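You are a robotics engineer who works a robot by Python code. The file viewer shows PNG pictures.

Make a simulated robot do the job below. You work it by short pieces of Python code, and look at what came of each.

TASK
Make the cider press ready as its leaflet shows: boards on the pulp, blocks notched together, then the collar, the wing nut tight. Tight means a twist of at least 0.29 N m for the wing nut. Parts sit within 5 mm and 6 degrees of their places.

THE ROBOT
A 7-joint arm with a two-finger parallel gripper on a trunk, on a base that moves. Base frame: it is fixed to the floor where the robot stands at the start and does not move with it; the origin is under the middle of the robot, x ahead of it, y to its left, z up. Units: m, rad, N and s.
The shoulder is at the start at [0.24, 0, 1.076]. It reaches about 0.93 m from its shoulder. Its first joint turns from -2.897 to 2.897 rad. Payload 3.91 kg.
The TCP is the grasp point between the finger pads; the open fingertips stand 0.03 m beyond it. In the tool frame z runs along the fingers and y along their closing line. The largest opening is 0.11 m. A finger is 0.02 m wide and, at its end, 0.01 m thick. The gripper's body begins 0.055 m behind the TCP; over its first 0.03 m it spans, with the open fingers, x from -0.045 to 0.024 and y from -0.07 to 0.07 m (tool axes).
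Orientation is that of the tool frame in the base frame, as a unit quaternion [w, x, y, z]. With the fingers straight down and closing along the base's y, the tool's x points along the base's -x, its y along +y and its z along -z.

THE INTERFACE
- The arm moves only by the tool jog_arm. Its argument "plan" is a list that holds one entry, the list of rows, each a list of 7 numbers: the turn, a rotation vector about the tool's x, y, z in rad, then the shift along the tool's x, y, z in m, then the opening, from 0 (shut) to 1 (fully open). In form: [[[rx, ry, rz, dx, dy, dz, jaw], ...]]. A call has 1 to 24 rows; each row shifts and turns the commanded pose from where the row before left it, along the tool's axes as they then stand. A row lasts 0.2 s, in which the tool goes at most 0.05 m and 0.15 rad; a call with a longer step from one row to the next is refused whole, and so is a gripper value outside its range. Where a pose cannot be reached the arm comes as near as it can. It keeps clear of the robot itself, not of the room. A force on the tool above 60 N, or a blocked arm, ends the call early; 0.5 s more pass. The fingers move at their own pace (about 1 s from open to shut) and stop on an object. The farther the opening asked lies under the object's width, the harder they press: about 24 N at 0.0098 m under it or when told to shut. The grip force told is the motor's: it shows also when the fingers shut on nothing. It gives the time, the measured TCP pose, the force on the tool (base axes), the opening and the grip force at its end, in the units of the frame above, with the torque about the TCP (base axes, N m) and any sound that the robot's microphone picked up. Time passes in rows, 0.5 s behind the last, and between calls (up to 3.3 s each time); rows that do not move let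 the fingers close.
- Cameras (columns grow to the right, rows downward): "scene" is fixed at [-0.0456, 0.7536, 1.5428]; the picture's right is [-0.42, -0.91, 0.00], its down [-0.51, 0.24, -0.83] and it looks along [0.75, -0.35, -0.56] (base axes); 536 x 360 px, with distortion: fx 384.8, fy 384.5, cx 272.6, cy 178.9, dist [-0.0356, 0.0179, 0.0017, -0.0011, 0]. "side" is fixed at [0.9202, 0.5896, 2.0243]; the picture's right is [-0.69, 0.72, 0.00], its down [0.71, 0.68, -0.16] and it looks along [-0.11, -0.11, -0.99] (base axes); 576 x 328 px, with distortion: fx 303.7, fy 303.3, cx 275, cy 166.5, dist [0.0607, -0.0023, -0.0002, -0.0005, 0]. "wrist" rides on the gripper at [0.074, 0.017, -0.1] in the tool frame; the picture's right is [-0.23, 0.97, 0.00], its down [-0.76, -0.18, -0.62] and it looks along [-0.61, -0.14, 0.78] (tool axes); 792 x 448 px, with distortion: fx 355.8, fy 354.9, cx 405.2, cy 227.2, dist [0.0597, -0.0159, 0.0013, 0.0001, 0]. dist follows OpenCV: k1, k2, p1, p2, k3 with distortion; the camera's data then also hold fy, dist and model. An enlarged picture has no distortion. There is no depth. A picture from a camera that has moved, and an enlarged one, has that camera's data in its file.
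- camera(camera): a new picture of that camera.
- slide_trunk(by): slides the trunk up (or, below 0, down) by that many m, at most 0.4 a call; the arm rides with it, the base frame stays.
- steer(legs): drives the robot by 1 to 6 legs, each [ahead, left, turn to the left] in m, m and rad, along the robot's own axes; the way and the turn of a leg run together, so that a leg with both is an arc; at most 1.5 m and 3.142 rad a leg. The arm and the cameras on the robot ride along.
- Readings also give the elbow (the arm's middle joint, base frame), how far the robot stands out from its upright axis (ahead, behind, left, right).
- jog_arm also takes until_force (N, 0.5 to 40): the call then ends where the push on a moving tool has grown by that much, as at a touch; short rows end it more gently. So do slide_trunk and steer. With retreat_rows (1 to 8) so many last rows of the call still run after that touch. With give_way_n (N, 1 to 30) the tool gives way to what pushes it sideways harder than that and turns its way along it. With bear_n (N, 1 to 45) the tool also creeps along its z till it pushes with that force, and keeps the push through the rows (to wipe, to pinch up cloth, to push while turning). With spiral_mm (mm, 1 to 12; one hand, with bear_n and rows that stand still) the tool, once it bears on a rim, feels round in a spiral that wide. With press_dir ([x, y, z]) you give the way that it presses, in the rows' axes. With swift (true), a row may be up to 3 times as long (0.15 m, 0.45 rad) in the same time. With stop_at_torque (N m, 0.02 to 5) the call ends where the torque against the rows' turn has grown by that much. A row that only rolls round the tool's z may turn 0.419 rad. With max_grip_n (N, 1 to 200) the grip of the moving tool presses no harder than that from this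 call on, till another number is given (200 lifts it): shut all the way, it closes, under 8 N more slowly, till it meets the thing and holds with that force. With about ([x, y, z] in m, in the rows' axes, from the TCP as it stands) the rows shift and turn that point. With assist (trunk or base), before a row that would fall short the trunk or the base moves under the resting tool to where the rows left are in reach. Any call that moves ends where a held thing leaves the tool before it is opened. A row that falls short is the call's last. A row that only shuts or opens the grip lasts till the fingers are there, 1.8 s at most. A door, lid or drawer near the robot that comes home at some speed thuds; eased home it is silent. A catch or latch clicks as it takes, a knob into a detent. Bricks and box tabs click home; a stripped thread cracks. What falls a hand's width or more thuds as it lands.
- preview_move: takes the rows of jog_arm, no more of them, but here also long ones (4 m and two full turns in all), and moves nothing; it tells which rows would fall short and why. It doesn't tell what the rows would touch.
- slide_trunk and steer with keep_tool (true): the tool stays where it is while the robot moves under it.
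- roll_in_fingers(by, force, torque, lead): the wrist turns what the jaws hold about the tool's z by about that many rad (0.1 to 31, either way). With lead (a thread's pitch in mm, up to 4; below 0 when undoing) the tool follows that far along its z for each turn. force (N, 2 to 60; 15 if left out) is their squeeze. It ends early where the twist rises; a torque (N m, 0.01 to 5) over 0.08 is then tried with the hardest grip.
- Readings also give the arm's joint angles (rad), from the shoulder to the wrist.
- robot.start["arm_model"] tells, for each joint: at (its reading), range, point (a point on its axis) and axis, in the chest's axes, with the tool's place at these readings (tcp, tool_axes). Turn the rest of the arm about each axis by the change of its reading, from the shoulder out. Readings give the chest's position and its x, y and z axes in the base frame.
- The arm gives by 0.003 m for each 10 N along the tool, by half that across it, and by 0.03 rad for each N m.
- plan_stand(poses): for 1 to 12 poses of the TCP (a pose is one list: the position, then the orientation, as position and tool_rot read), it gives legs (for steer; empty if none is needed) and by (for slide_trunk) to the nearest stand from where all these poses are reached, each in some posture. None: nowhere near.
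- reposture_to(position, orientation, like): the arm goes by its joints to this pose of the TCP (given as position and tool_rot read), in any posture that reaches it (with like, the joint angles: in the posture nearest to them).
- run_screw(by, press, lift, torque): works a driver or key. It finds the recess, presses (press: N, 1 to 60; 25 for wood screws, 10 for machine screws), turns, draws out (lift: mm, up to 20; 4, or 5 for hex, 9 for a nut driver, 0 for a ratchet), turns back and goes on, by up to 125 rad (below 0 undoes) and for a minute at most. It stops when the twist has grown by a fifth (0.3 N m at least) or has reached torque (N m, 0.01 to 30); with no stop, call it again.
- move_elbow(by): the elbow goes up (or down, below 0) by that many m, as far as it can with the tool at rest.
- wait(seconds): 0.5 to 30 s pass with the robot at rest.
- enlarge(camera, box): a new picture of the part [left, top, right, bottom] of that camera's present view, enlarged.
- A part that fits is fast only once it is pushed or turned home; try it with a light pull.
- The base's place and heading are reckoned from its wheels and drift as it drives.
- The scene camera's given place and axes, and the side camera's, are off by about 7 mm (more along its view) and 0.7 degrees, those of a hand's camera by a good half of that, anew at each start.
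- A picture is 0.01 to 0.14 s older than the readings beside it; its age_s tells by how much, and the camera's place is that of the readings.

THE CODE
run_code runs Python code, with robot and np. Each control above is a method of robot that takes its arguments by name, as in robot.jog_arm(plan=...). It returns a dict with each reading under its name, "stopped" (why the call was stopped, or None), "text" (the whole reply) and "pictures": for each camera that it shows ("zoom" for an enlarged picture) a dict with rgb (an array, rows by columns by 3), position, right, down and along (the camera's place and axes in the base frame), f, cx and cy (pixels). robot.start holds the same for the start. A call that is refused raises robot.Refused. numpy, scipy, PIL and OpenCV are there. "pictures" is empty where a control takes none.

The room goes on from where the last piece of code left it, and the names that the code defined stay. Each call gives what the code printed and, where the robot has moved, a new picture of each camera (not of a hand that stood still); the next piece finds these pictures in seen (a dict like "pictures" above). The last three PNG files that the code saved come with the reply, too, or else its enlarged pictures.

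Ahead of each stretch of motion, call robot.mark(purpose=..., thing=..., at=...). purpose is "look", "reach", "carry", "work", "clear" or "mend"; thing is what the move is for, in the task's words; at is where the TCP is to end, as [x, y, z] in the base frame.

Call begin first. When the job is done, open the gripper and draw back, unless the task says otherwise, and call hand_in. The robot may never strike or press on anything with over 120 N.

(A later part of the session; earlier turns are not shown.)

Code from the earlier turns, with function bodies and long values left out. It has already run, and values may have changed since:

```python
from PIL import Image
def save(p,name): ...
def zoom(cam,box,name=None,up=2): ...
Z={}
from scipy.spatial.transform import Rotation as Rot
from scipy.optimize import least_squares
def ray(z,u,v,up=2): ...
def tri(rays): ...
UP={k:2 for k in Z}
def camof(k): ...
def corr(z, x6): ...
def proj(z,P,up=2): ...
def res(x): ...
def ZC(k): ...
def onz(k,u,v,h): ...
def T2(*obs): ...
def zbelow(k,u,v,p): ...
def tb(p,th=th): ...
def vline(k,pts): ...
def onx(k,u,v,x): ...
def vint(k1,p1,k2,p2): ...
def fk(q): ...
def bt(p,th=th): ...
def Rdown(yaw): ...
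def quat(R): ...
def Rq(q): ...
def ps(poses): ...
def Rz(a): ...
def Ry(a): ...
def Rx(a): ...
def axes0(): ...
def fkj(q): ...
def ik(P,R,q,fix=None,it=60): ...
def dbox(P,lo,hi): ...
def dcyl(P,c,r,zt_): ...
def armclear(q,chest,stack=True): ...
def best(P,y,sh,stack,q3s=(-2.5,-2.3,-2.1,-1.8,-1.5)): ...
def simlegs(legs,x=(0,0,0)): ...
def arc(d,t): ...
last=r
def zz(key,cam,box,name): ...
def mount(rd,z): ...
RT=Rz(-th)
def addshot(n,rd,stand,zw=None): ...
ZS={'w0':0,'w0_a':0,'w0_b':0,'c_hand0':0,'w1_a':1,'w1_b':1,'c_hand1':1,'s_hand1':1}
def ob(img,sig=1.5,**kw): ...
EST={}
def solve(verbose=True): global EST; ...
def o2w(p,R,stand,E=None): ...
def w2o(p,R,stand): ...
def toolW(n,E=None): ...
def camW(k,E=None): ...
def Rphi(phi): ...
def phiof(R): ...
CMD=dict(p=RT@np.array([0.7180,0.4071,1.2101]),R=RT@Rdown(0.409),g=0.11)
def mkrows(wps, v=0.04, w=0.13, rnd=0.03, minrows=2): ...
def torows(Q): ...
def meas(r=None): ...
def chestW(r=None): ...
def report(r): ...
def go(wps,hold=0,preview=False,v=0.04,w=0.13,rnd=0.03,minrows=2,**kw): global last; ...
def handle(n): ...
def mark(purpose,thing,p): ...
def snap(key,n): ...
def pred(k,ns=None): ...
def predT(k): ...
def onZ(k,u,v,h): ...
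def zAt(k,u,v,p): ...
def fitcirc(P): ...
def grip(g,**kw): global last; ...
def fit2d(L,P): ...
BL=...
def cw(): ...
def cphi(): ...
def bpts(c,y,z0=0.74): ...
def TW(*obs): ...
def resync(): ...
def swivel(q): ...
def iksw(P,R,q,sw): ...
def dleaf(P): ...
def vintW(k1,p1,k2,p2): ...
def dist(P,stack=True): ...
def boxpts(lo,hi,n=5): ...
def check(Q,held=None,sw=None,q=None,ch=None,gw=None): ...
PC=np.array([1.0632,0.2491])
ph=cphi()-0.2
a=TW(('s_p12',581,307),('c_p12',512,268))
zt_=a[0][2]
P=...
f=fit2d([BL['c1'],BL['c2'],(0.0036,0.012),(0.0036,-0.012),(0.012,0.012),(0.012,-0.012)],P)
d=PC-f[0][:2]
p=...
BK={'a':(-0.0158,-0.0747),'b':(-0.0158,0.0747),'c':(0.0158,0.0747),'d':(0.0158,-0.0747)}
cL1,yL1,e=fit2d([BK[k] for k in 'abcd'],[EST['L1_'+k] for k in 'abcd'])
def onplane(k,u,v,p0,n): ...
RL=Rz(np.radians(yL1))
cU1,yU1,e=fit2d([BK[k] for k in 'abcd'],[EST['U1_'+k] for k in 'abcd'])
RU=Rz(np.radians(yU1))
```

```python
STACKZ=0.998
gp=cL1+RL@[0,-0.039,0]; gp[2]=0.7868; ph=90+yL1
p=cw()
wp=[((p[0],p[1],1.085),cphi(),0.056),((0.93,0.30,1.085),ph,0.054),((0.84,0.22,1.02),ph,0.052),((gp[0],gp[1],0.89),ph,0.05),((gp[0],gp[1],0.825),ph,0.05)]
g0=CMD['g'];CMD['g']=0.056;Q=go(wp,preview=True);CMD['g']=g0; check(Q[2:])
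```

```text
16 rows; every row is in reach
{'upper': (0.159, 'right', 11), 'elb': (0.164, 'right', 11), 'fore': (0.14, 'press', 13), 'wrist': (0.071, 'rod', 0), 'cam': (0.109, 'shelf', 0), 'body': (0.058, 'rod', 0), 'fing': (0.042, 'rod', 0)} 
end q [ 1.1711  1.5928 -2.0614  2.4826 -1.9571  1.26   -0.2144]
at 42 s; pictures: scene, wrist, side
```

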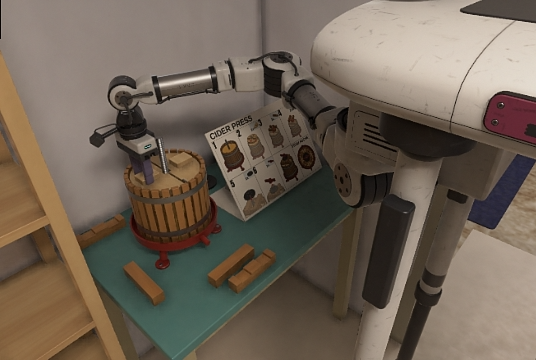

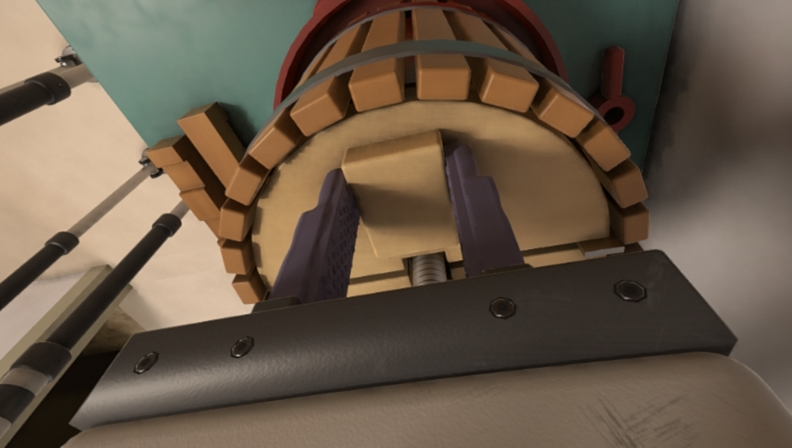

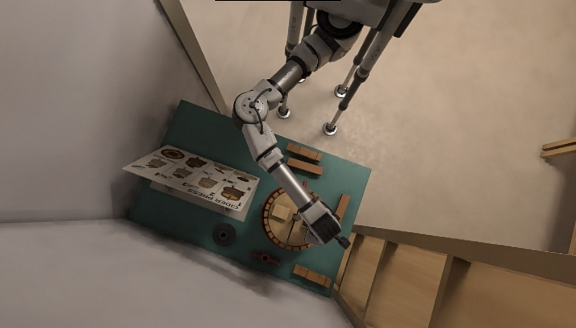

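```python
mark('clear','second board',(p[0],p[1],1.085))
grip(0.056)
mark('reach','first lower block',gp)
go(wp)
snap('w14',14); addshot(14,last,1,Z['w14']); print(pred('w14',[n+'_'+k for n in('L1','U1') for k in 'abcd']))
zz('s_p14','side',[250,178,346,256],'b.png')
zz('c_p14','scene',[115,130,220,215],'c.png')
```

```text
t 43.1 p [1.0635 0.311  1.0144] cmd [1.0643 0.3129 1.0135] phi 89.55 z [-0.0055  0.0012 -1.    ] 
  F [ 0.2878 -0.3423  0.2   ] T [-0.029  -0.0419 -0.03  ] grip 0.0556 0.0 
  q [0.501, 1.777, -1.639, 1.545, -1.36, 1.511, -0.538] elbow [0.8492 0.0259 1.2322] chest z 1.1613 stopped None ['mean force: [0.39, 0.08, 1.51]', "joints allow a turn about the tool's z of: [3.665, -2.443]"]
t 46.7 p [0.7864 0.1689 0.8248] cmd [0.7915 0.1661 0.825 ] phi 90.06 z [ 0.0033  0.0022 -1.    ] 
  F [-0.1191 -0.2754  0.4   ] T [ 0.0052 -0.0131  0.01  ] grip 0.0497 0.2 
  q [1.157, 1.618, -2.08, 2.498, -1.967, 1.232, -0.18] elbow [ 0.6976 -0.1529  1.1633] chest z 1.1613 stopped None ["joints allow a turn about the tool's z of: [3.665, -3.142]"]
{'L1_a': (399, 217), 'L1_d': (455, 205), 'U1_a': (505, 157), 'U1_d': (573, 139)}
at 47 s; pictures: scene, wrist, side, b.png, c.png
```

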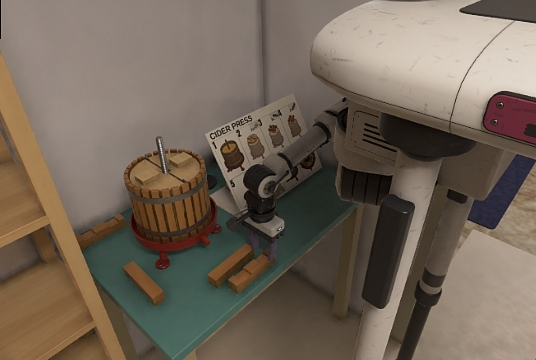

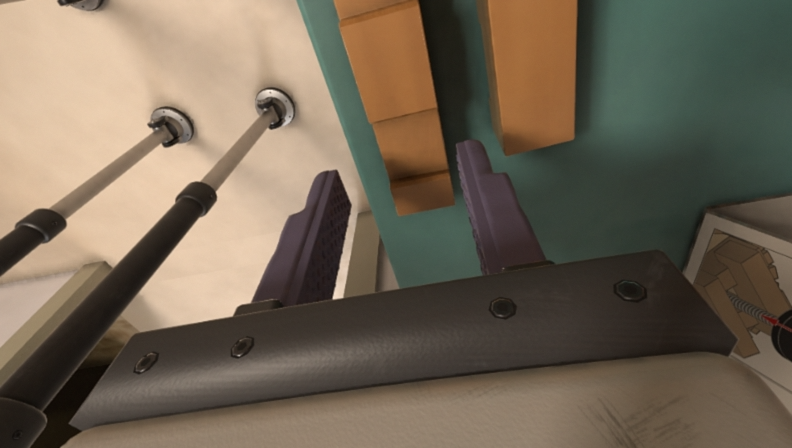

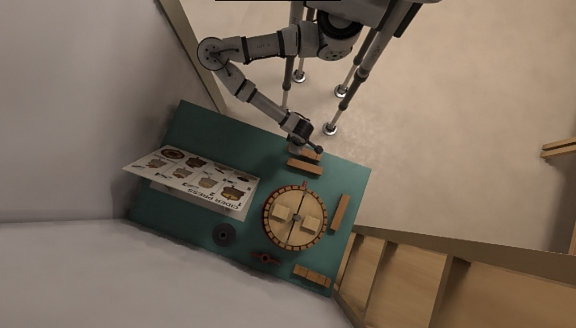

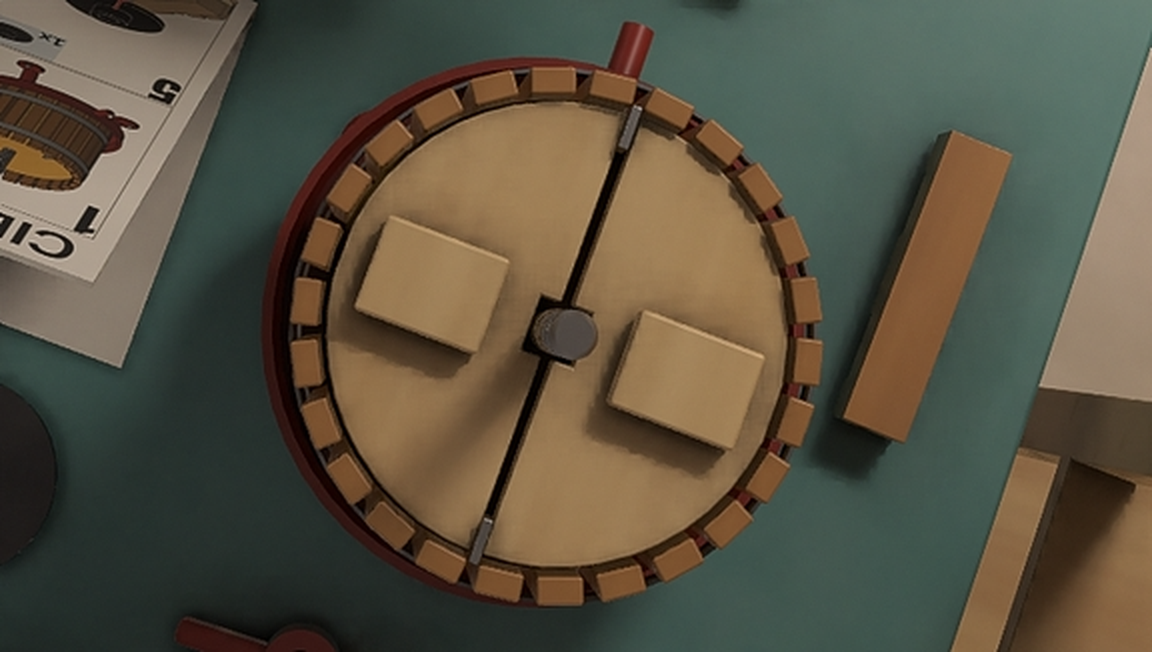

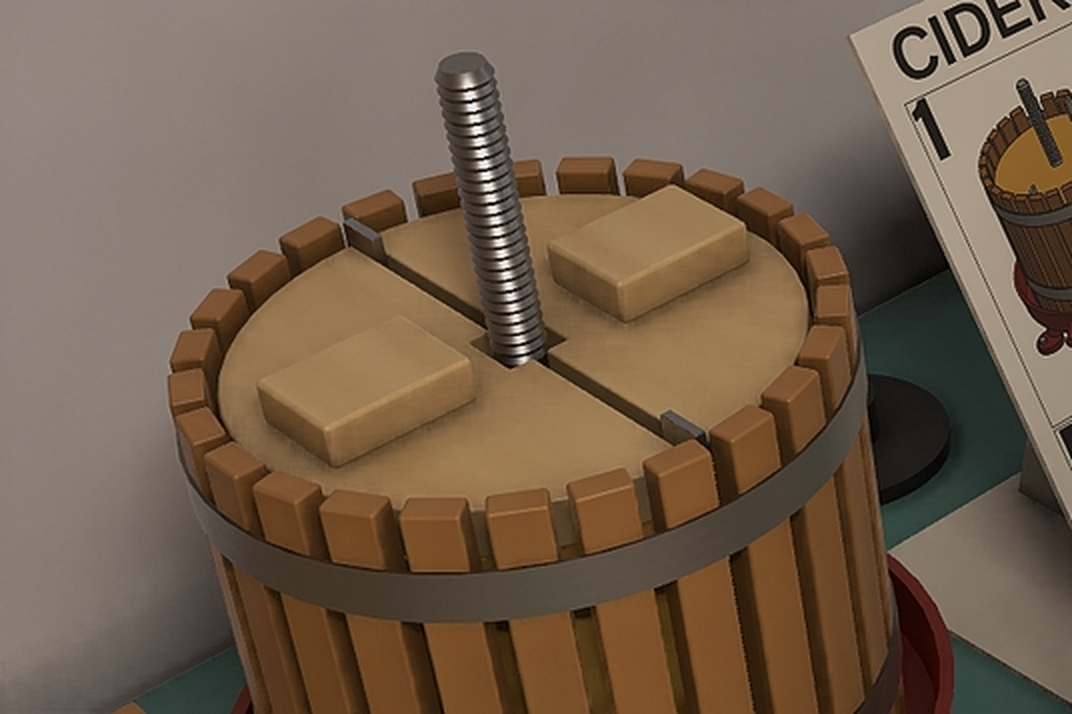

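```python
q=np.array(last['joint angles']); cp,cR=chestW(); print('fk',cR@fkj(q)[0]+cp, last['robot x, y, heading'])
ob('s_p14',1.5,P1_h1=(607,403),P1_h2=(643,310),P1_h3=(765,356),P1_h4=(729,449))
ob('c_p14',1.5,P1_h1=(400,315),P1_h2=(472,363),P1_h3=(327,431),P1_h4=(257,379))
P1=[TW(('s_p14',*a),('c_p14',*b))[0] for a,b in[((607,403),(400,315)),((643,310),(472,363)),((765,356),(327,431)),((729,449),(257,379))]]
print(np.array(P1),fit2d([BL['h%d'%i] for i in(1,2,3,4)],P1))
CMD['p']=RT@np.array(last['position'])+[0.0005,0,0]
go([((gp[0],gp[1],0.812),ph,0.05),(gp,ph,0.05)],v=0.008,rnd=0.003,until_force=8)
snap('w15',15); addshot(15,last,1,Z['w15']); print(pred('w15',[n+'_'+k for n in('L1','U1') for k in 'abcd']))
zz('c_g15','scene',[195,235,290,298],'a.png'); ZS['c_g15']=15; print(predT('c_g15'))
```

```text
fk [0.7866 0.1683 0.8245] [0.1976, 0.2629, 0.41]
[[1.0828 0.2769 0.9975]
 [1.0435 0.2779 0.9967]
 [1.0436 0.3289 0.9978]
 [1.0828 0.3277 0.9988]] (array([1.0626, 0.2487, 0.    ]), np.float64(89.36118472009017), np.float64(0.0005366390608370896))
t 48.8 p [0.795  0.164  0.7895] cmd [0.7915 0.1661 0.7868] phi 90.06 z [ 0.0033  0.0022 -1.    ] 
  F [ 0.2878 -0.3423  0.4   ] T [-0.0223 -0.0012 -0.04  ] grip 0.0497 0.1 
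  q [1.14, 1.566, -2.166, 2.421, -2.049, 1.194, -0.201] elbow [ 0.6996 -0.1521  1.139 ] chest z 1.1614 stopped None ["joints allow a turn about the tool's z of: [3.84, -3.142]"]
{'L1_a': (378, 256), 'L1_d': (443, 244), 'U1_a': (503, 191), 'U1_d': (585, 172)}
{'T_s1': (539, -41), 'T_s2': (602, -1), 'T_s3': (761, 99), 'T_s4': (829, 142), 'T_b1': (674, -139), 'T_b2': (737, -101), 'T_b3': (895, -6), 'T_b4': (963, 34), 'F_pp': (657, 255), 'F_pm': (806, 355), 'F_mp': (712, 211), 'F_mm': (861, 309)}
at 49 s; pictures: scene, wrist, side, a.png
```

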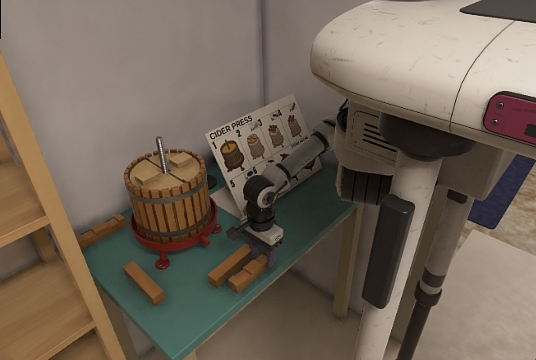

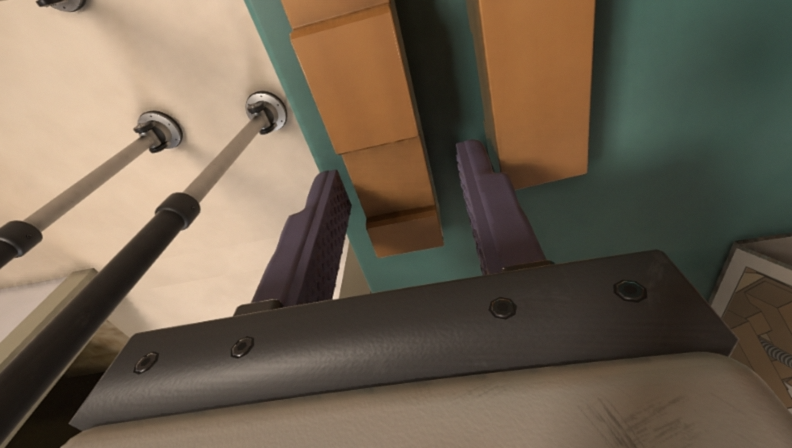

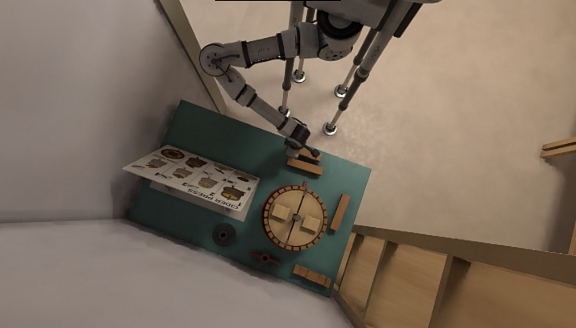

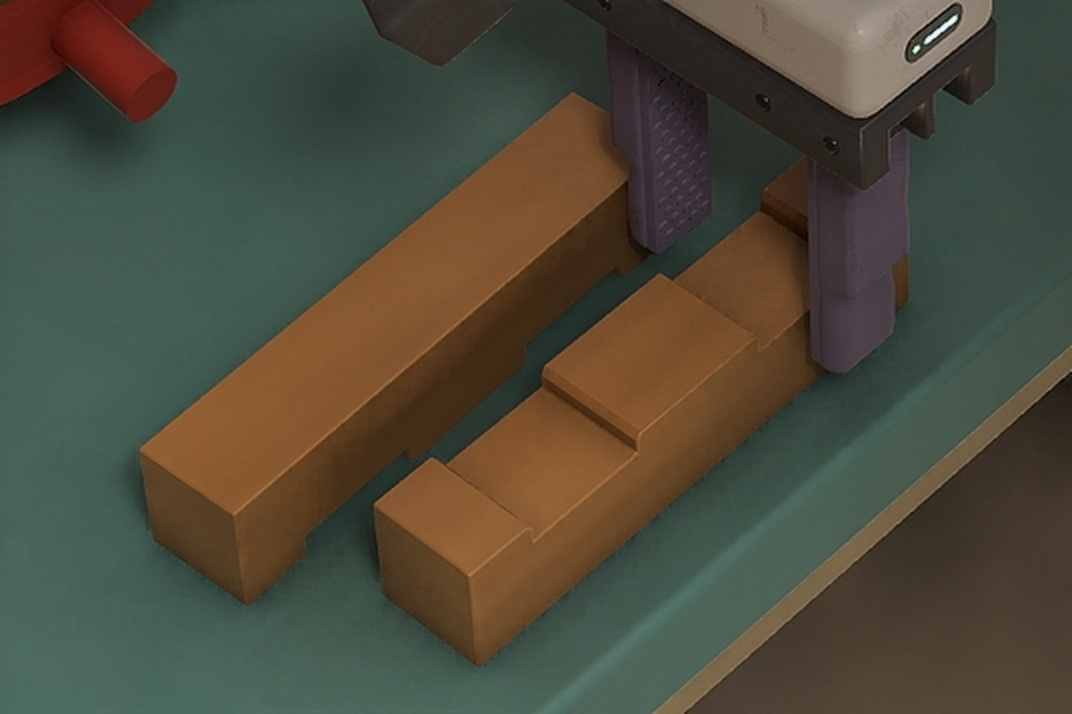

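```python
CMD['p']=CMD['p']+[0.0046,-0.0028,0.0002]
go([((gp[0]+0.0003,gp[1],0.7855),ph,0.042)],v=0.004)
grip(0)
zz('w16_a','wrist',[230,0,640,280],'b.png'); ZS['w16_a']=16; addshot(16,last,1,Z['w16_a']); print(pred('w16_a',[n+'_'+k for n in('L1','U1') for k in 'abcd']))
zz('c_g16','scene',[195,235,290,298],'a.png'); ZS['c_g16']=16; print(predT('c_g16'))
```

```text
t 50.1 p [0.7895 0.1635 0.7846] cmd [0.7918 0.1661 0.7855] phi 90.22 z [ 0.0033  0.0022 -1.    ] 
  F [-0.4465 -0.0248  0.9   ] T [0.   0.   0.01] grip 0.0425 0.2 
  q [1.14, 1.559, -2.18, 2.429, -2.066, 1.196, -0.187] elbow [ 0.7007 -0.1498  1.1378] chest z 1.1613 stopped None ["joints allow a turn about the tool's z of: [3.84, -3.142]"]
t 51.2 p [0.7906 0.1658 0.7848] cmd [0.7918 0.1661 0.7855] phi 90.06 z [ 0.0044  0.0005 -1.    ] 
  F [-0.1042  0.263  -0.1   ] T [-0.0486 -0.0117  0.03  ] grip 0.0315 24.2 
  q [1.138, 1.557, -2.18, 2.428, -2.07, 1.194, -0.187] elbow [ 0.7007 -0.1498  1.1378] chest z 1.1613 stopped None ['mean force: [-0.01, 0.17, -0.29]', "joints allow a turn about the tool's z of: [3.84, -3.142]"]
{'L1_a': (321, 422), 'L1_d': (430, 402), 'U1_a': (529, 316), 'U1_d': (662, 285)}
{'T_s1': (547, -13), 'T_s2': (610, 27), 'T_s3': (770, 128), 'T_s4': (838, 172), 'T_b1': (683, -112), 'T_b2': (745, -74), 'T_b3': (904, 22), 'T_b4': (972, 63), 'F_pp': (692, 299), 'F_pm': (787, 363), 'F_mp': (747, 254), 'F_mm': (842, 316)}
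at 51 s; pictures: scene, wrist, side, b.png, a.png
```

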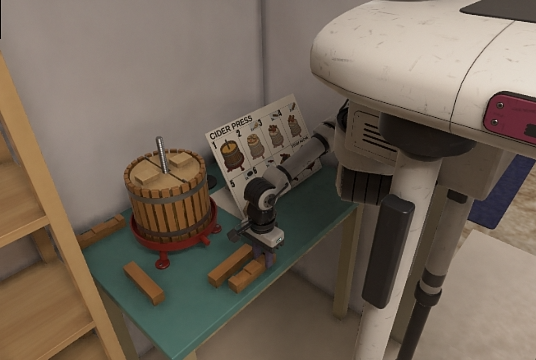

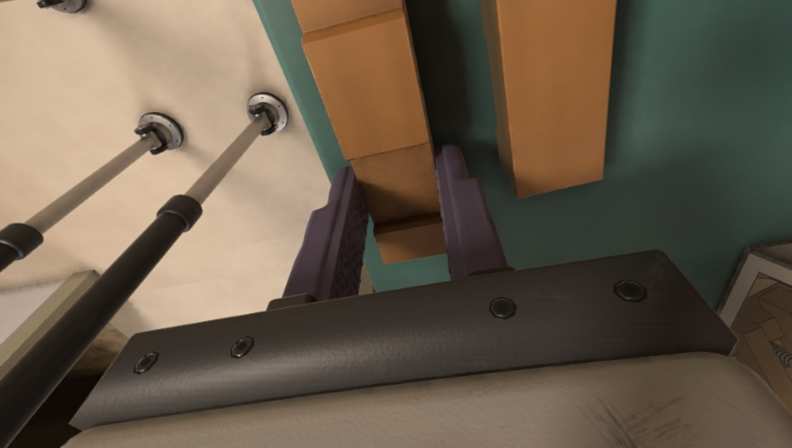

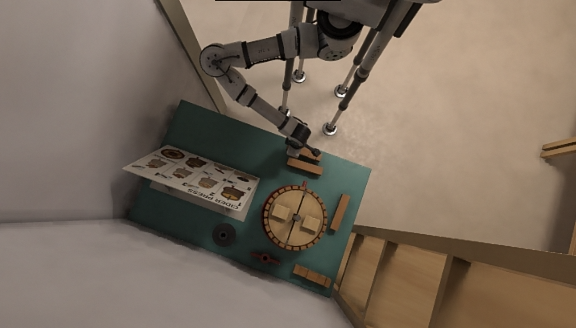

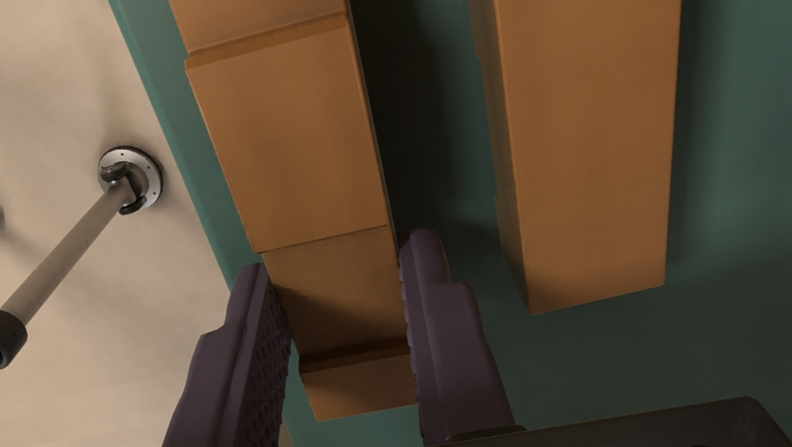

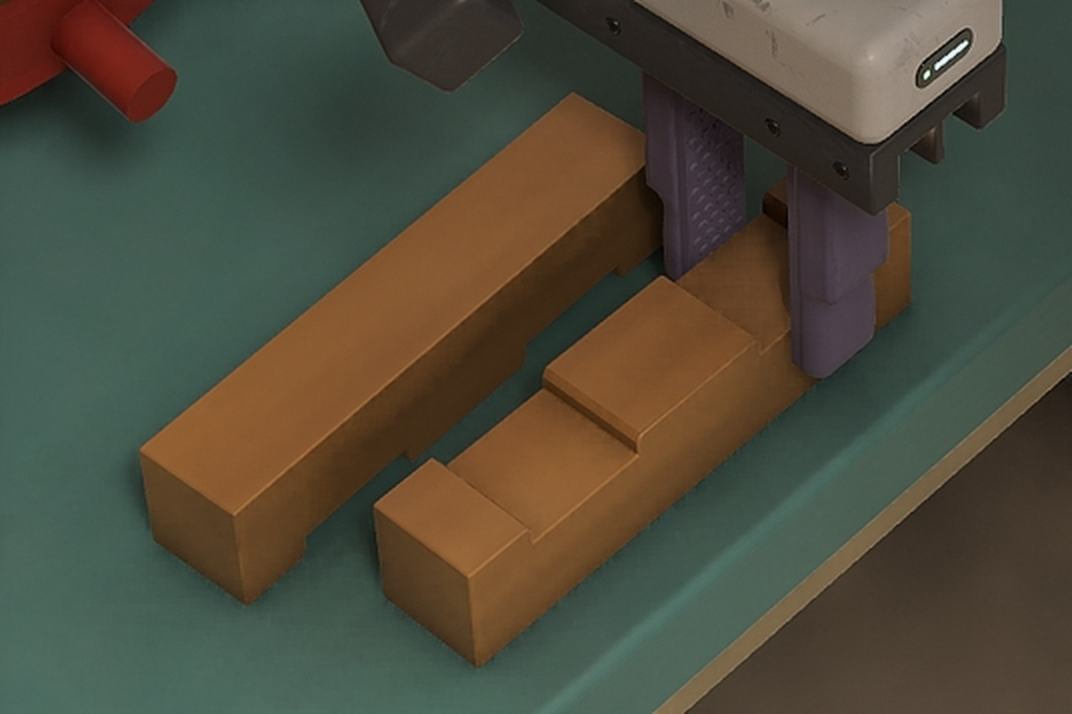

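```python
tp,tR=toolW(16)
P=[onZ('w16_a',u,v,0.7714) for u,v in[(317,422),(254,252),(389,224),(187,69),(352,24)]]
f=fit2d([(-0.016,-0.075),(-0.016,-0.0195),(0.016,-0.0195),(-0.016,0.019),(0.016,0.019)],P); inh=tR.T@(f[0]+[0,0,0.74]-tp); print(f,phiof(tR),inh)
PC=np.array([1.063,0.2491]); PY=-0.2
ph=90+PY; ctr=np.r_[PC,0.982]+Rz(np.radians(PY))@[-0.038,0,0]; tgt=ctr-Rphi(ph)@inh; print(tgt)
p=cw()
wp=[((p[0],p[1],0.835),cphi(),0),((0.86,0.18,0.93),ph,0),((0.90,0.19,1.085),ph,0),((tgt[0],tgt[1],1.085),ph,0),((tgt[0],tgt[1],1.055),ph,0)]
Q=go(wp,preview=True,rnd=0.02)
held=inh+boxpts([-0.075,-0.016,-0.032],[0.075,0.016,0],7); check(Q,held)
print(Q[:4])
mark('carry','first lower block',tgt)
go(wp,rnd=0.02)
zz('w17_a','wrist',[230,0,640,280],'a.png'); ZS['w17_a']=17; addshot(17,last,1,Z['w17_a']); print(pred('w17_a',['rod','rib1','P2_h1','P2_h2','P2_h3','P2_h4']))
zz('s_p17','side',[250,178,346,256],'b.png')
zz('c_p17','scene',[115,130,220,215],'c.png')
```

```text
(array([0.791, 0.206, 0.   ]), np.float64(-0.1622080735694108), np.float64(0.0007027585148035999)) 90.2423325509334 [0.0403 0.0003 0.0447]
[1.0246 0.209  1.0267]
14 rows; every row is in reach
{'upper': (0.164, 'right', 1), 'elb': (0.169, 'right', 1), 'fore': (0.13, 'press', 3), 'wrist': (0.043, 'rod', 13), 'cam': (0.066, 'rod', 13), 'body': (0.027, 'rod', 13), 'fing': (0.023, 'rod', 13), 'held': (0.012, 'stack', 13)} 
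end q [ 0.804   1.8654 -1.5618  1.7566 -1.2795  1.5256 -0.6239]
[[ 0.7945  0.1686  0.7979 90.617   0.    ]
 [ 0.7974  0.1692  0.8277 90.592   0.    ]
 [ 0.8142  0.1727  0.8622 90.4465  0.    ]
 [ 0.8364  0.1774  0.8937 90.2535  0.    ]]
t 54.4 p [1.0253 0.2099 1.0533] cmd [1.0246 0.209  1.055 ] phi 89.64 z [ 0.0028 -0.0006 -1.    ] 
  F [-0.3399  0.4738 -1.2   ] T [-0.0434 -0.0248  0.    ] grip 0.0315 23.7 
  q [0.801, 1.848, -1.553, 1.758, -1.297, 1.534, -0.614] elbow [ 0.7892 -0.0619  1.2599] chest z 1.1626 stopped None ["joints allow a turn about the tool's z of: [3.665, -2.269]"]
{'rod': (538, 198), 'rib1': (169, 128), 'P2_h1': (395, 185), 'P2_h2': (532, 153), 'P2_h3': (539, 305), 'P2_h4': (423, 329)}
at 54 s; pictures: scene, wrist, side, a.png, b.png, c.png
```

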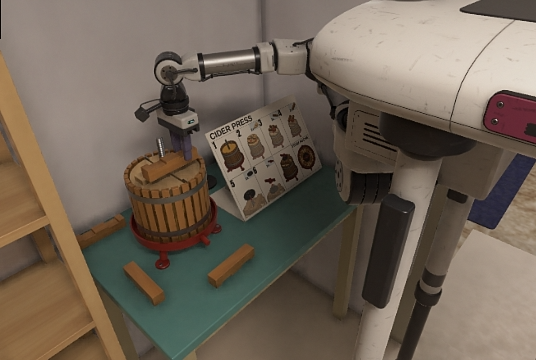

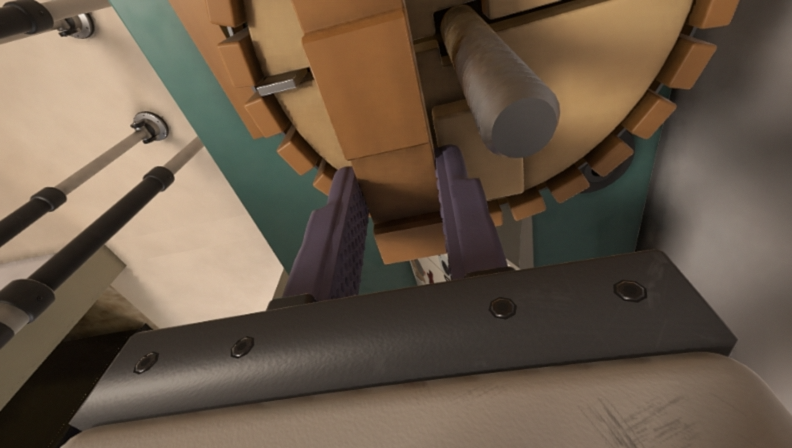

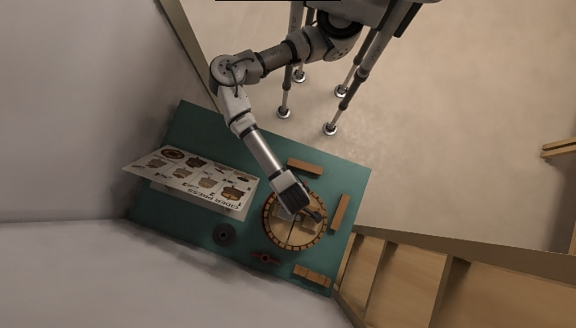

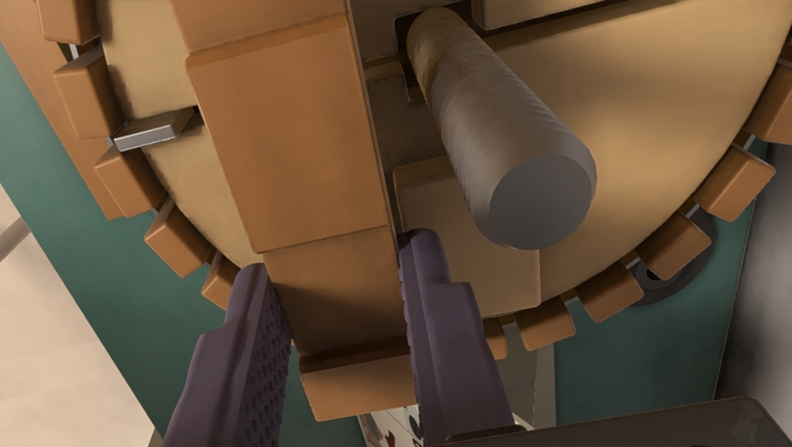

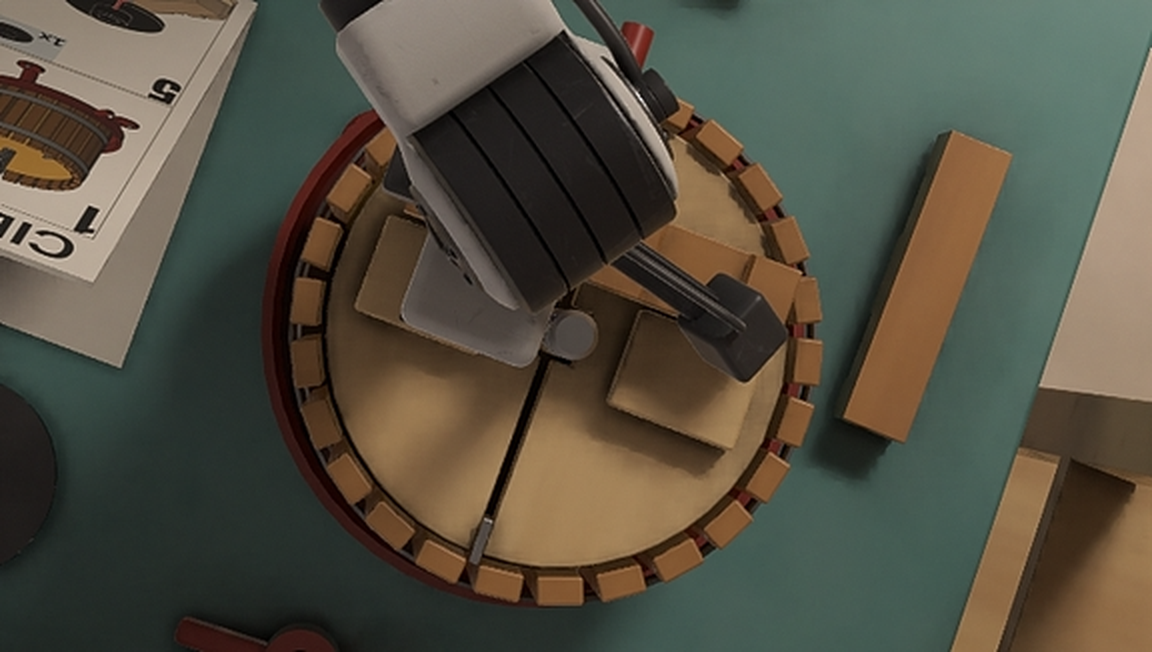

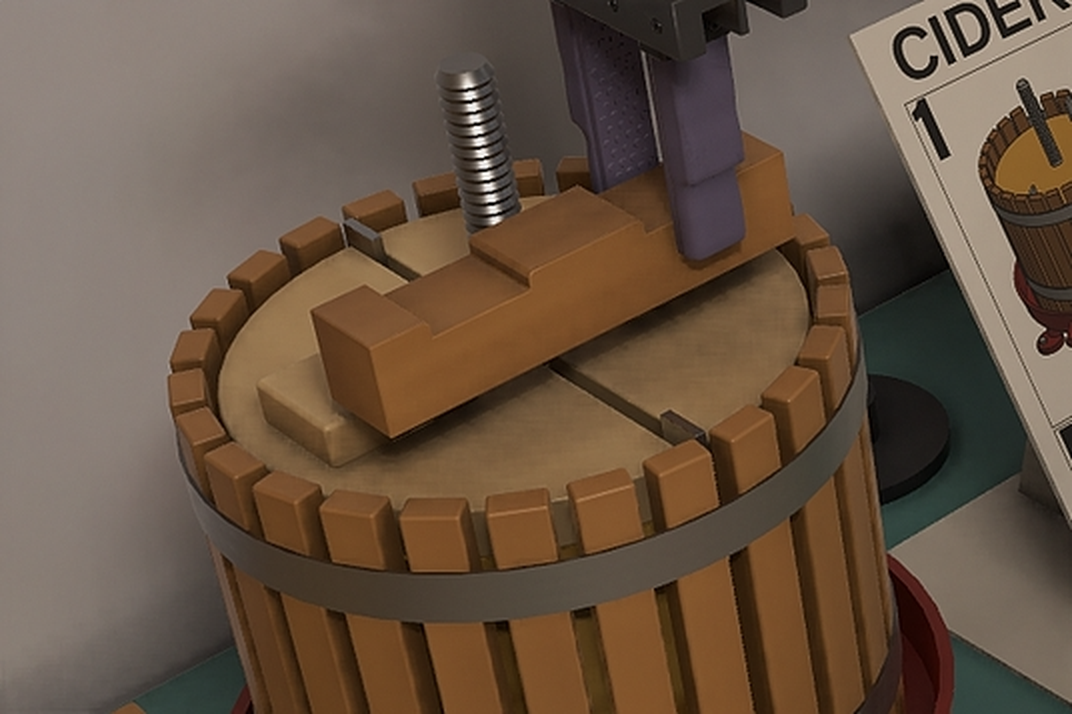

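```python
def fitpose(obs,c0,yaw0,tiltsig=0.02):
    def f(x):
        R=Rot.from_rotvec([x[4],x[5],0]).as_matrix()@Rz(x[3]); r=[]
        for k,l,(u,v) in obs: r+=list((proj(camW(k),x[:3]+R@np.array(l),UP[k])[0]-[u,v])/2)
        return np.r_[r,x[4:]/tiltsig]
    s=least_squares(f,np.r_[c0,np.radians(yaw0),0,0],x_scale=0.001,loss='soft_l1')
    print('centre',s.x[:3],'yaw %.2f'%np.degrees(s.x[3]),'tilt',np.degrees(s.x[4:]).round(2),'res px',(2*s.fun[:-2]).round(0))
    return s.x[:3],np.degrees(s.x[3])
W_,L_,H_=0.0158,0.0747,0.0316
ZS['c_p17']=17
ob('w17_a',2,rod=(540,201),rib1=(174,129),P2_h1=(395,185),P2_h3=(541,306)); ob('c_p17',2,T_s4=(657,25))
s,idx=solve(False); print(EST['rod'],EST['sh',17],EST['st',1])
c_,y_=fitpose([('c_p17',(-W_,L_,H_),(369,348)),('c_p17',(W_,L_,H_),(311,311)),('c_p17',(-W_,L_,0),(391,439)),('c_p17',(W_,L_,0),(334,399)),('c_p17',(-W_,-L_,H_),(783,153)),
 ('s_p17',(-W_,L_,H_),(800,272)),('w17_a',(-W_,-L_,H_),(317,422)),('w17_a',(-W_,-0.0195,H_),(254,253)),('w17_a',(W_,-0.0195,H_),(389,225))],(1.025,0.25,1.01),0)
print([EST[k].round(4) for k in('P2_h1','P2_h4','P1_h2','P1_h3','P2_h2','P2_h3','P1_h1','P1_h4')])
```

```text
[1.0631 0.2491 1.083 ] [-0.0002  0.0006 -0.0001 -0.0003  0.0004  0.0004] [-0.0026 -0.0034 -0.0038]
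centre [1.0254 0.2501 1.0083] yaw -0.84 tilt [-0.36  0.18] res px [ 2.  0.  0. -2.  2. -0. -0. -0.  1. -2.  0.  1. -1. -1. -0. -2.  1. -2.]
[array([1.0434, 0.2214, 0.9981]), array([1.0433, 0.1699, 0.9985]), array([1.0434, 0.2776, 0.9965]), array([1.0435, 0.3286, 0.9976]), array([1.0824, 0.2211, 0.9972]), array([1.0821, 0.1702, 0.9986]), array([1.0828, 0.2768, 0.9973]), array([1.0828, 0.3275, 0.9987])]
at 54 s; pictures: none, as the robot has not moved
```

```python
p=cw()+[0,-0.001,0]; ph=cphi()+0.7
mark('carry','first lower block',(p[0],p[1],1.027))
go([((p[0],p[1],1.048),ph,0),((p[0],p[1],1.0262),ph,0)],v=0.005,rnd=0.001,until_force=5,hold=2)
zz('c_p18','scene',[115,130,220,215],'a.png')
zz('w18_a','wrist',[230,0,640,280],'b.png'); ZS['w18_a']=18; addshot(18,last,1,Z['w18_a']); print(pred('w18_a',['rod','rib1','P2_h1','P2_h2','P2_h3','P2_h4']))
```

```text
t 56.5 p [1.022  0.2081 1.0293] cmd [1.0244 0.2079 1.0262] phi 90.64 z [ 0.0039 -0.0022 -1.    ] 
  F [-0.2754  0.1191  0.8   ] T [-0.0422 -0.0471 -0.02  ] grip 0.0315 23.9 
  q [0.808, 1.819, -1.588, 1.784, -1.335, 1.503, -0.621] elbow [ 0.7905 -0.0636  1.2498] chest z 1.1626 stopped stopped in row 8: the force on the tool changed by as much as was asked; the commanded pose now lies on the row's line, as far along as the tool got ["joints allow a turn about the tool's z of: [3.665, -2.269]", "stopped in row 8: the force on the tool changed by as much as was asked; the commanded pose now lies on the row's line, as far along as the tool got"]
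STOPPED: commanded pose unknown
{'rod': (639, 279), 'rib1': (157, 144), 'P2_h1': (413, 213), 'P2_h2': (571, 180), 'P2_h3': (569, 345), 'P2_h4': (438, 369)}
at 57 s; pictures: scene, wrist, side, a.png, b.png
```

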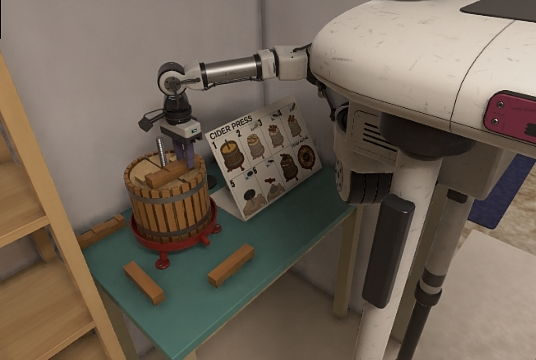

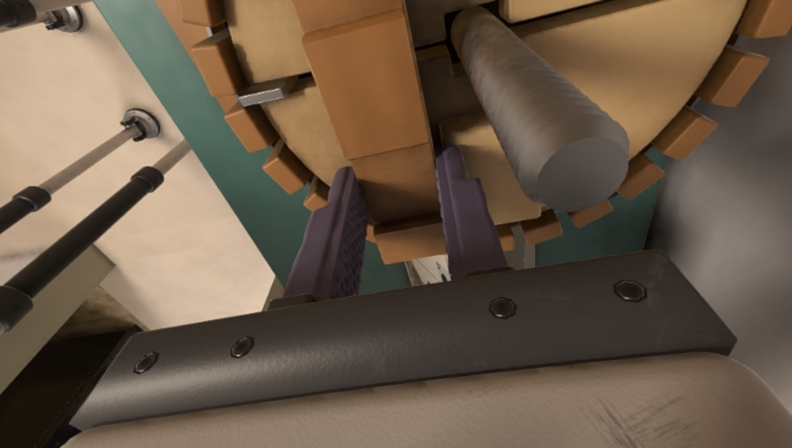

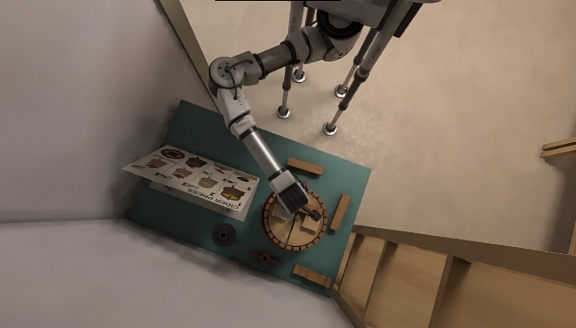

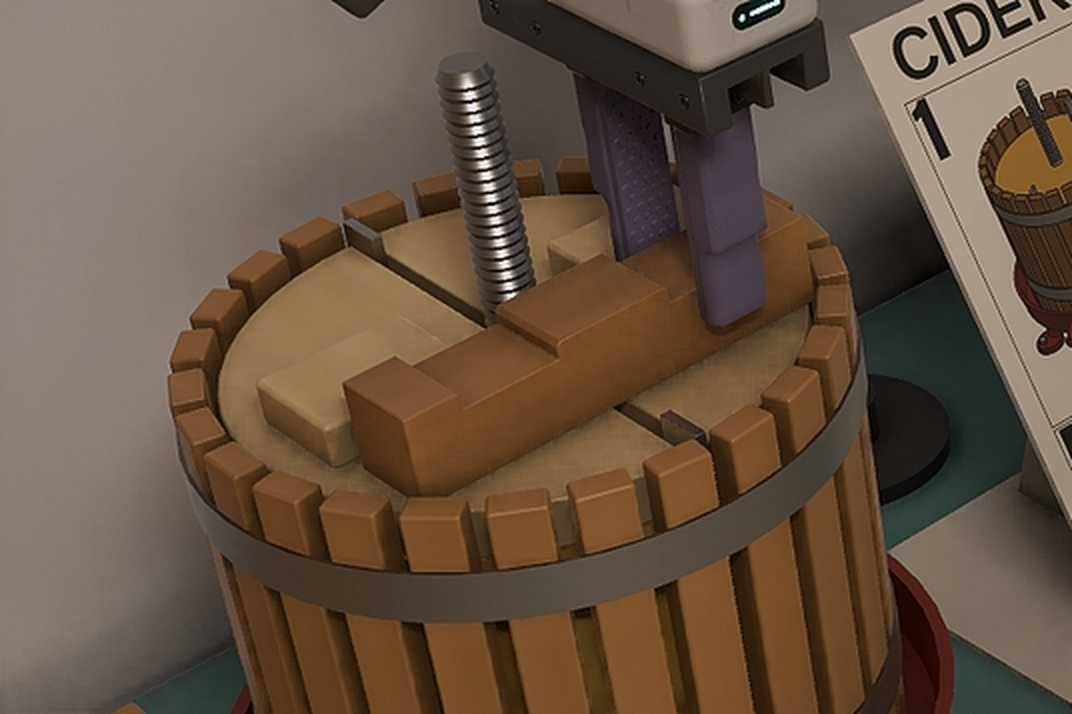

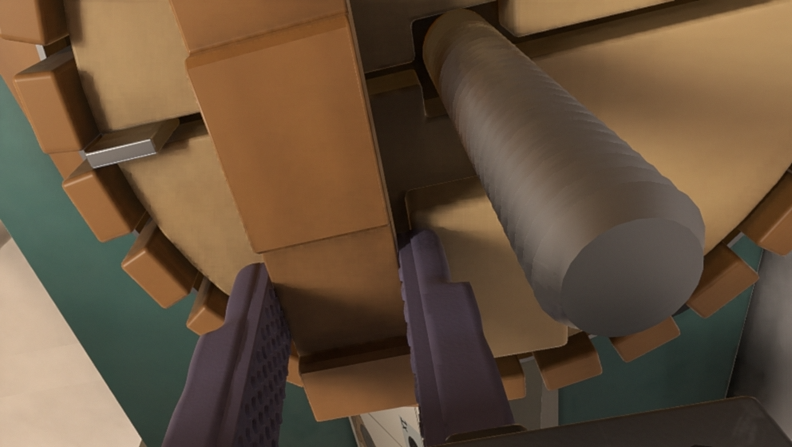

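```python
ZS['c_p18']=18
ob('w18_a',2,rod=(629,277),rib1=(155,146),P2_h1=(409,210),P2_h3=(567,346)); ob('c_p18',2,T_s4=(685,101),T_s3=(641,79),T_s2=(537,28))
s,idx=solve(False); print(EST['rod'],EST['sh',18],EST['st',1],toolW(18)[0])
c_,y_=fitpose([('c_p18',(-W_,L_,H_),(400,422)),('c_p18',(W_,L_,H_),(342,383)),('c_p18',(W_,L_,0),(363,467)),('c_p18',(-W_,-L_,H_),(807,215)),
 ('w18_a',(-W_,-L_,H_),(317,422)),('w18_a',(-W_,-0.0195,H_),(254,253)),('w18_a',(W_,-0.0195,H_),(389,225))],(1.025,0.25,0.98),0)
```

```text
[1.063  0.2492 1.0829] [ 0.0004  0.0001 -0.0006  0.0006 -0.0003 -0.0001] [-0.0025 -0.0034 -0.0041] [1.0227 0.2078 1.0292]
centre [1.023  0.2471 0.9837] yaw -0.47 tilt [-0.94 -0.21] res px [ 2. -1.  0. -2.  1.  0. -2.  1. -3.  1. -0. -1.  2. -1.]
at 57 s; pictures: none, as the robot has not moved
```

```python
p=cw(); CMD['p'][2]=1.0285
go([((p[0]+0.0014,p[1]+0.0008,1.0288),cphi(),0)],v=0.003)
zz('c_p19','scene',[115,130,220,215],'a.png');ZS['c_p19']=19
zz('w19_a','wrist',[230,0,640,280],'b.png'); ZS['w19_a']=19; addshot(19,last,1,Z['w19_a']); print(pred('w19_a',['rod','rib1','P2_h1','P2_h2','P2_h3','P2_h4']))
```

```text
t 57.3 p [1.0241 0.2088 1.0296] cmd [1.0259 0.2087 1.0288] phi 90.62 z [ 0.0039 -0.0022 -1.    ] 
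  F [-0.382  -0.3796  0.    ] T [-0.0315  0.0027 -0.01  ] grip 0.0315 24.0 
  q [0.803, 1.819, -1.59, 1.778, -1.335, 1.503, -0.621] elbow [ 0.7921 -0.0662  1.2476] chest z 1.1626 stopped None ["joints allow a turn about the tool's z of: [3.665, -2.269]"]
{'rod': (615, 286), 'rib1': (151, 149), 'P2_h1': (405, 216), 'P2_h2': (562, 184), 'P2_h3': (561, 349), 'P2_h4': (431, 371)}
at 57 s; pictures: scene, wrist, side, a.png, b.png
```

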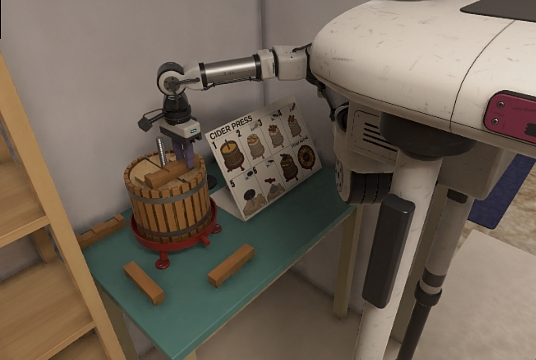

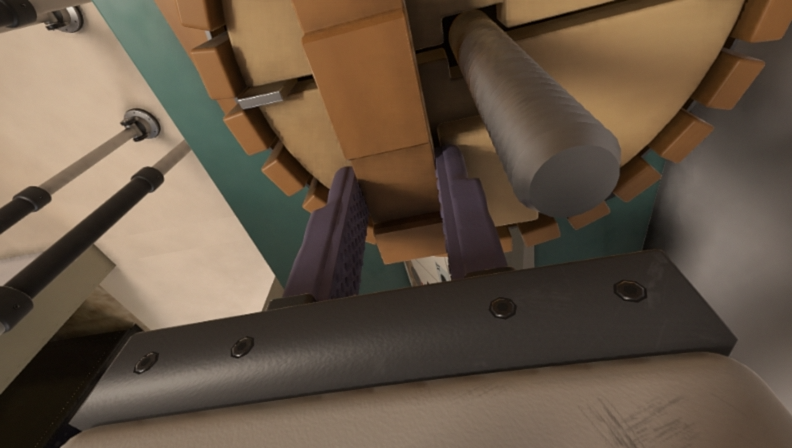

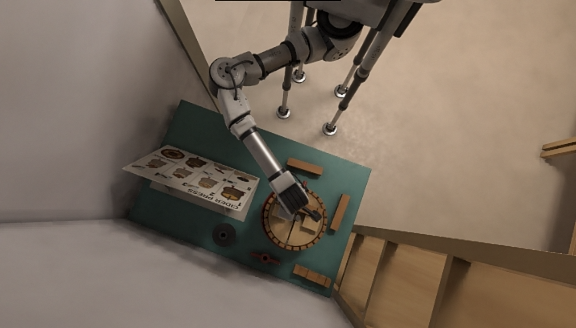

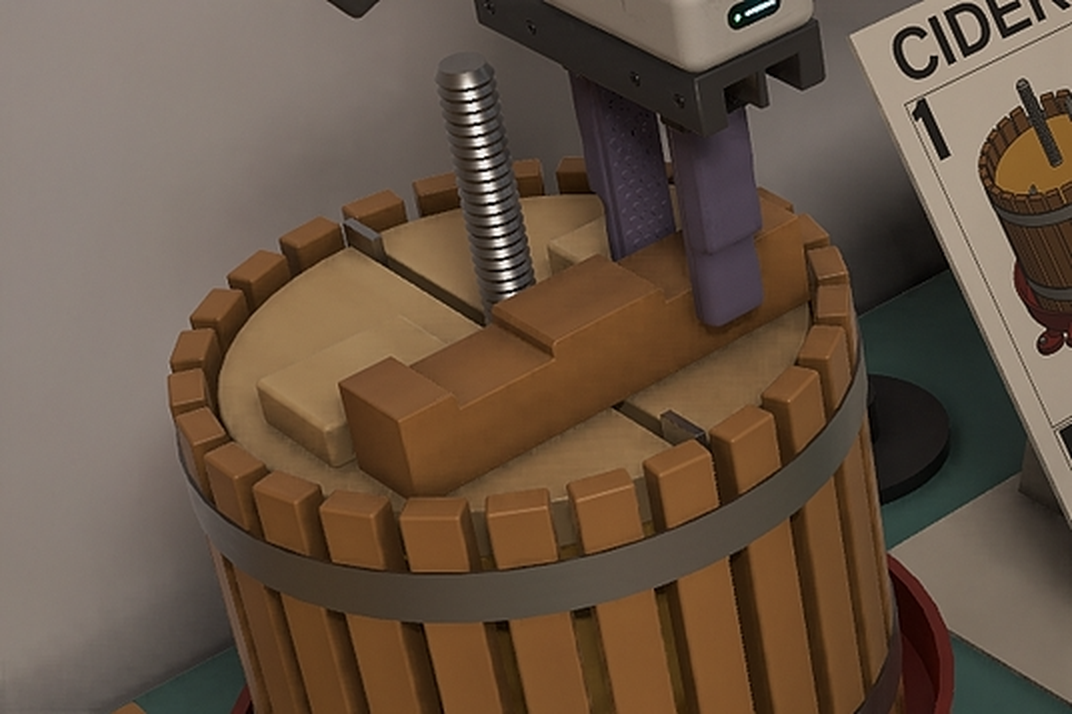

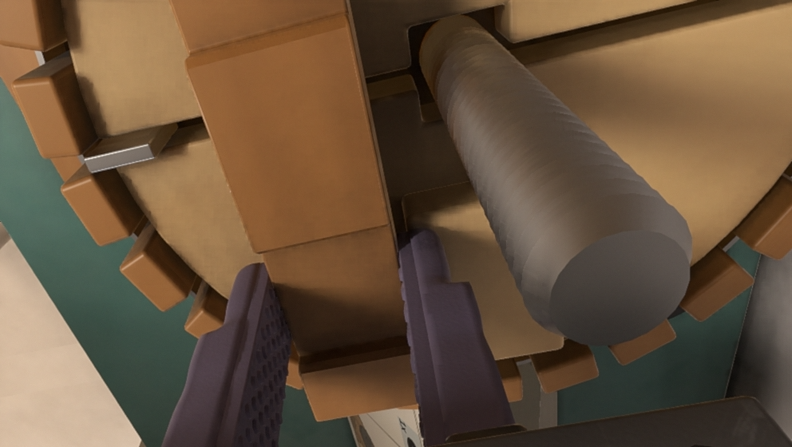

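```python
zz('s_back19','side',[205,215,340,295],'a.png')
PL2=[EST['L2_a'],onZ('s_back',1058,530,0.7714),onZ('s_back',1034,595,0.7714),EST['L2_d']]
cL2,yL2,e=fit2d([BK[k] for k in 'abcd'],PL2); print(np.array(PL2),cL2,yL2,e)
STACKZ=1.014
def clr(P,phi,sh,sw):
    ch=np.array(sh)-[0.1,0,0]; d=np.array(P)-sh; az=np.arctan2(d[1],d[0])
    q,ok=iksw(np.array(P)-ch,Rphi(phi),[-az+0.5,1.6,-2.0,1.2,-1.2,1.2,0],sw)
    if not ok: return None
    pts=fkj(q)[2]+ch; L=np.linspace(0,1,15)[:,None]; out=[]
    for a,b,r_ in[(1,3,0.065),(3,4,0.06),(4,5,0.04)]:
        dd=dist(pts[a]+(pts[b]-pts[a])*L); dd.pop('back'); k=min(dd,key=dd.get); out.append((round(float(dd[k]-r_),3),k))
    return min(out),round(swivel(q)),round(float(q[3]),2)
for sh in [(0.58,0.28),(0.60,0.24),(0.60,0.30),(0.60,0.36),(0.62,0.22),(0.62,0.34),(0.64,0.12),(0.64,0.16)]:
    print(sh,[clr((1.248,0.439,0.787),-90,(*sh,1.16),sw) for sw in(10,30,45)],'U1',clr((0.846,0.259,0.785),-87,(*sh,1.16),10),clr((0.849,0.199,0.785),93,(*sh,1.16),10))
```

```text
[[1.2316 0.3254 0.7712]
 [1.2373 0.4756 0.7714]
 [1.2693 0.4744 0.7714]
 [1.2632 0.3245 0.7712]] [1.2503 0.4    0.    ] -2.208074912612284 0.0005342302638244261
(0.58, 0.28) [((-0.014, 'stack'), 10, 0.62), ((0.008, 'rod'), 30, 0.62), ((0.021, 'rod'), 45, 0.62)] U1 ((0.069, 'press'), 10, 2.43) ((0.072, 'press'), 10, 2.39)
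(0.6, 0.24) [((-0.028, 'rod'), 10, 0.72), ((-0.017, 'rod'), 30, 0.72), ((0.003, 'rod'), 45, 0.72)] U1 ((0.069, 'press'), 10, 2.48) ((0.072, 'press'), 10, 2.47)
(0.6, 0.3) [((-0.025, 'rod'), 10, 0.86), ((-0.01, 'rod'), 30, 0.86), ((0.015, 'rod'), 45, 0.86)] U1 ((0.069, 'press'), 10, 2.48) ((0.072, 'press'), 10, 2.43)
(0.6, 0.36) [((-0.013, 'rod'), 10, 0.94), ((0.003, 'rod'), 30, 0.94), ((0.028, 'rod'), 45, 0.94)] U1 ((0.069, 'press'), 10, 2.43) ((0.072, 'press'), 10, 2.35)
(0.62, 0.22) [((-0.052, 'rod'), 10, 0.84), ((-0.032, 'rod'), 30, 0.84), ((-0.005, 'rod'), 45, 0.84)] U1 ((0.069, 'press'), 10, 2.53) ((0.072, 'press'), 10, 2.52)
(0.62, 0.34) [((-0.036, 'rod'), 10, 1.06), ((-0.011, 'rod'), 30, 1.06), ((0.021, 'rod'), 45, 1.06)] U1 ((0.069, 'press'), 10, 2.5) ((0.072, 'press'), 10, 2.43)
(0.64, 0.12) [((-0.06, 'rod'), 10, 0.62), ((-0.049, 'rod'), 30, 0.62), ((-0.029, 'rod'), 45, 0.62)] U1 ((0.051, 'press'), 10, 2.48) ((0.072, 'press'), 10, 2.54)
(0.64, 0.16) [((-0.06, 'rod'), 10, 0.81), ((-0.04, 'rod'), 30, 0.81), ((-0.016, 'rod'), 45, 0.81)] U1 ((0.059, 'press'), 10, 2.53) ((0.072, 'press'), 10, 2.57)
at 57 s; pictures: a.png
```

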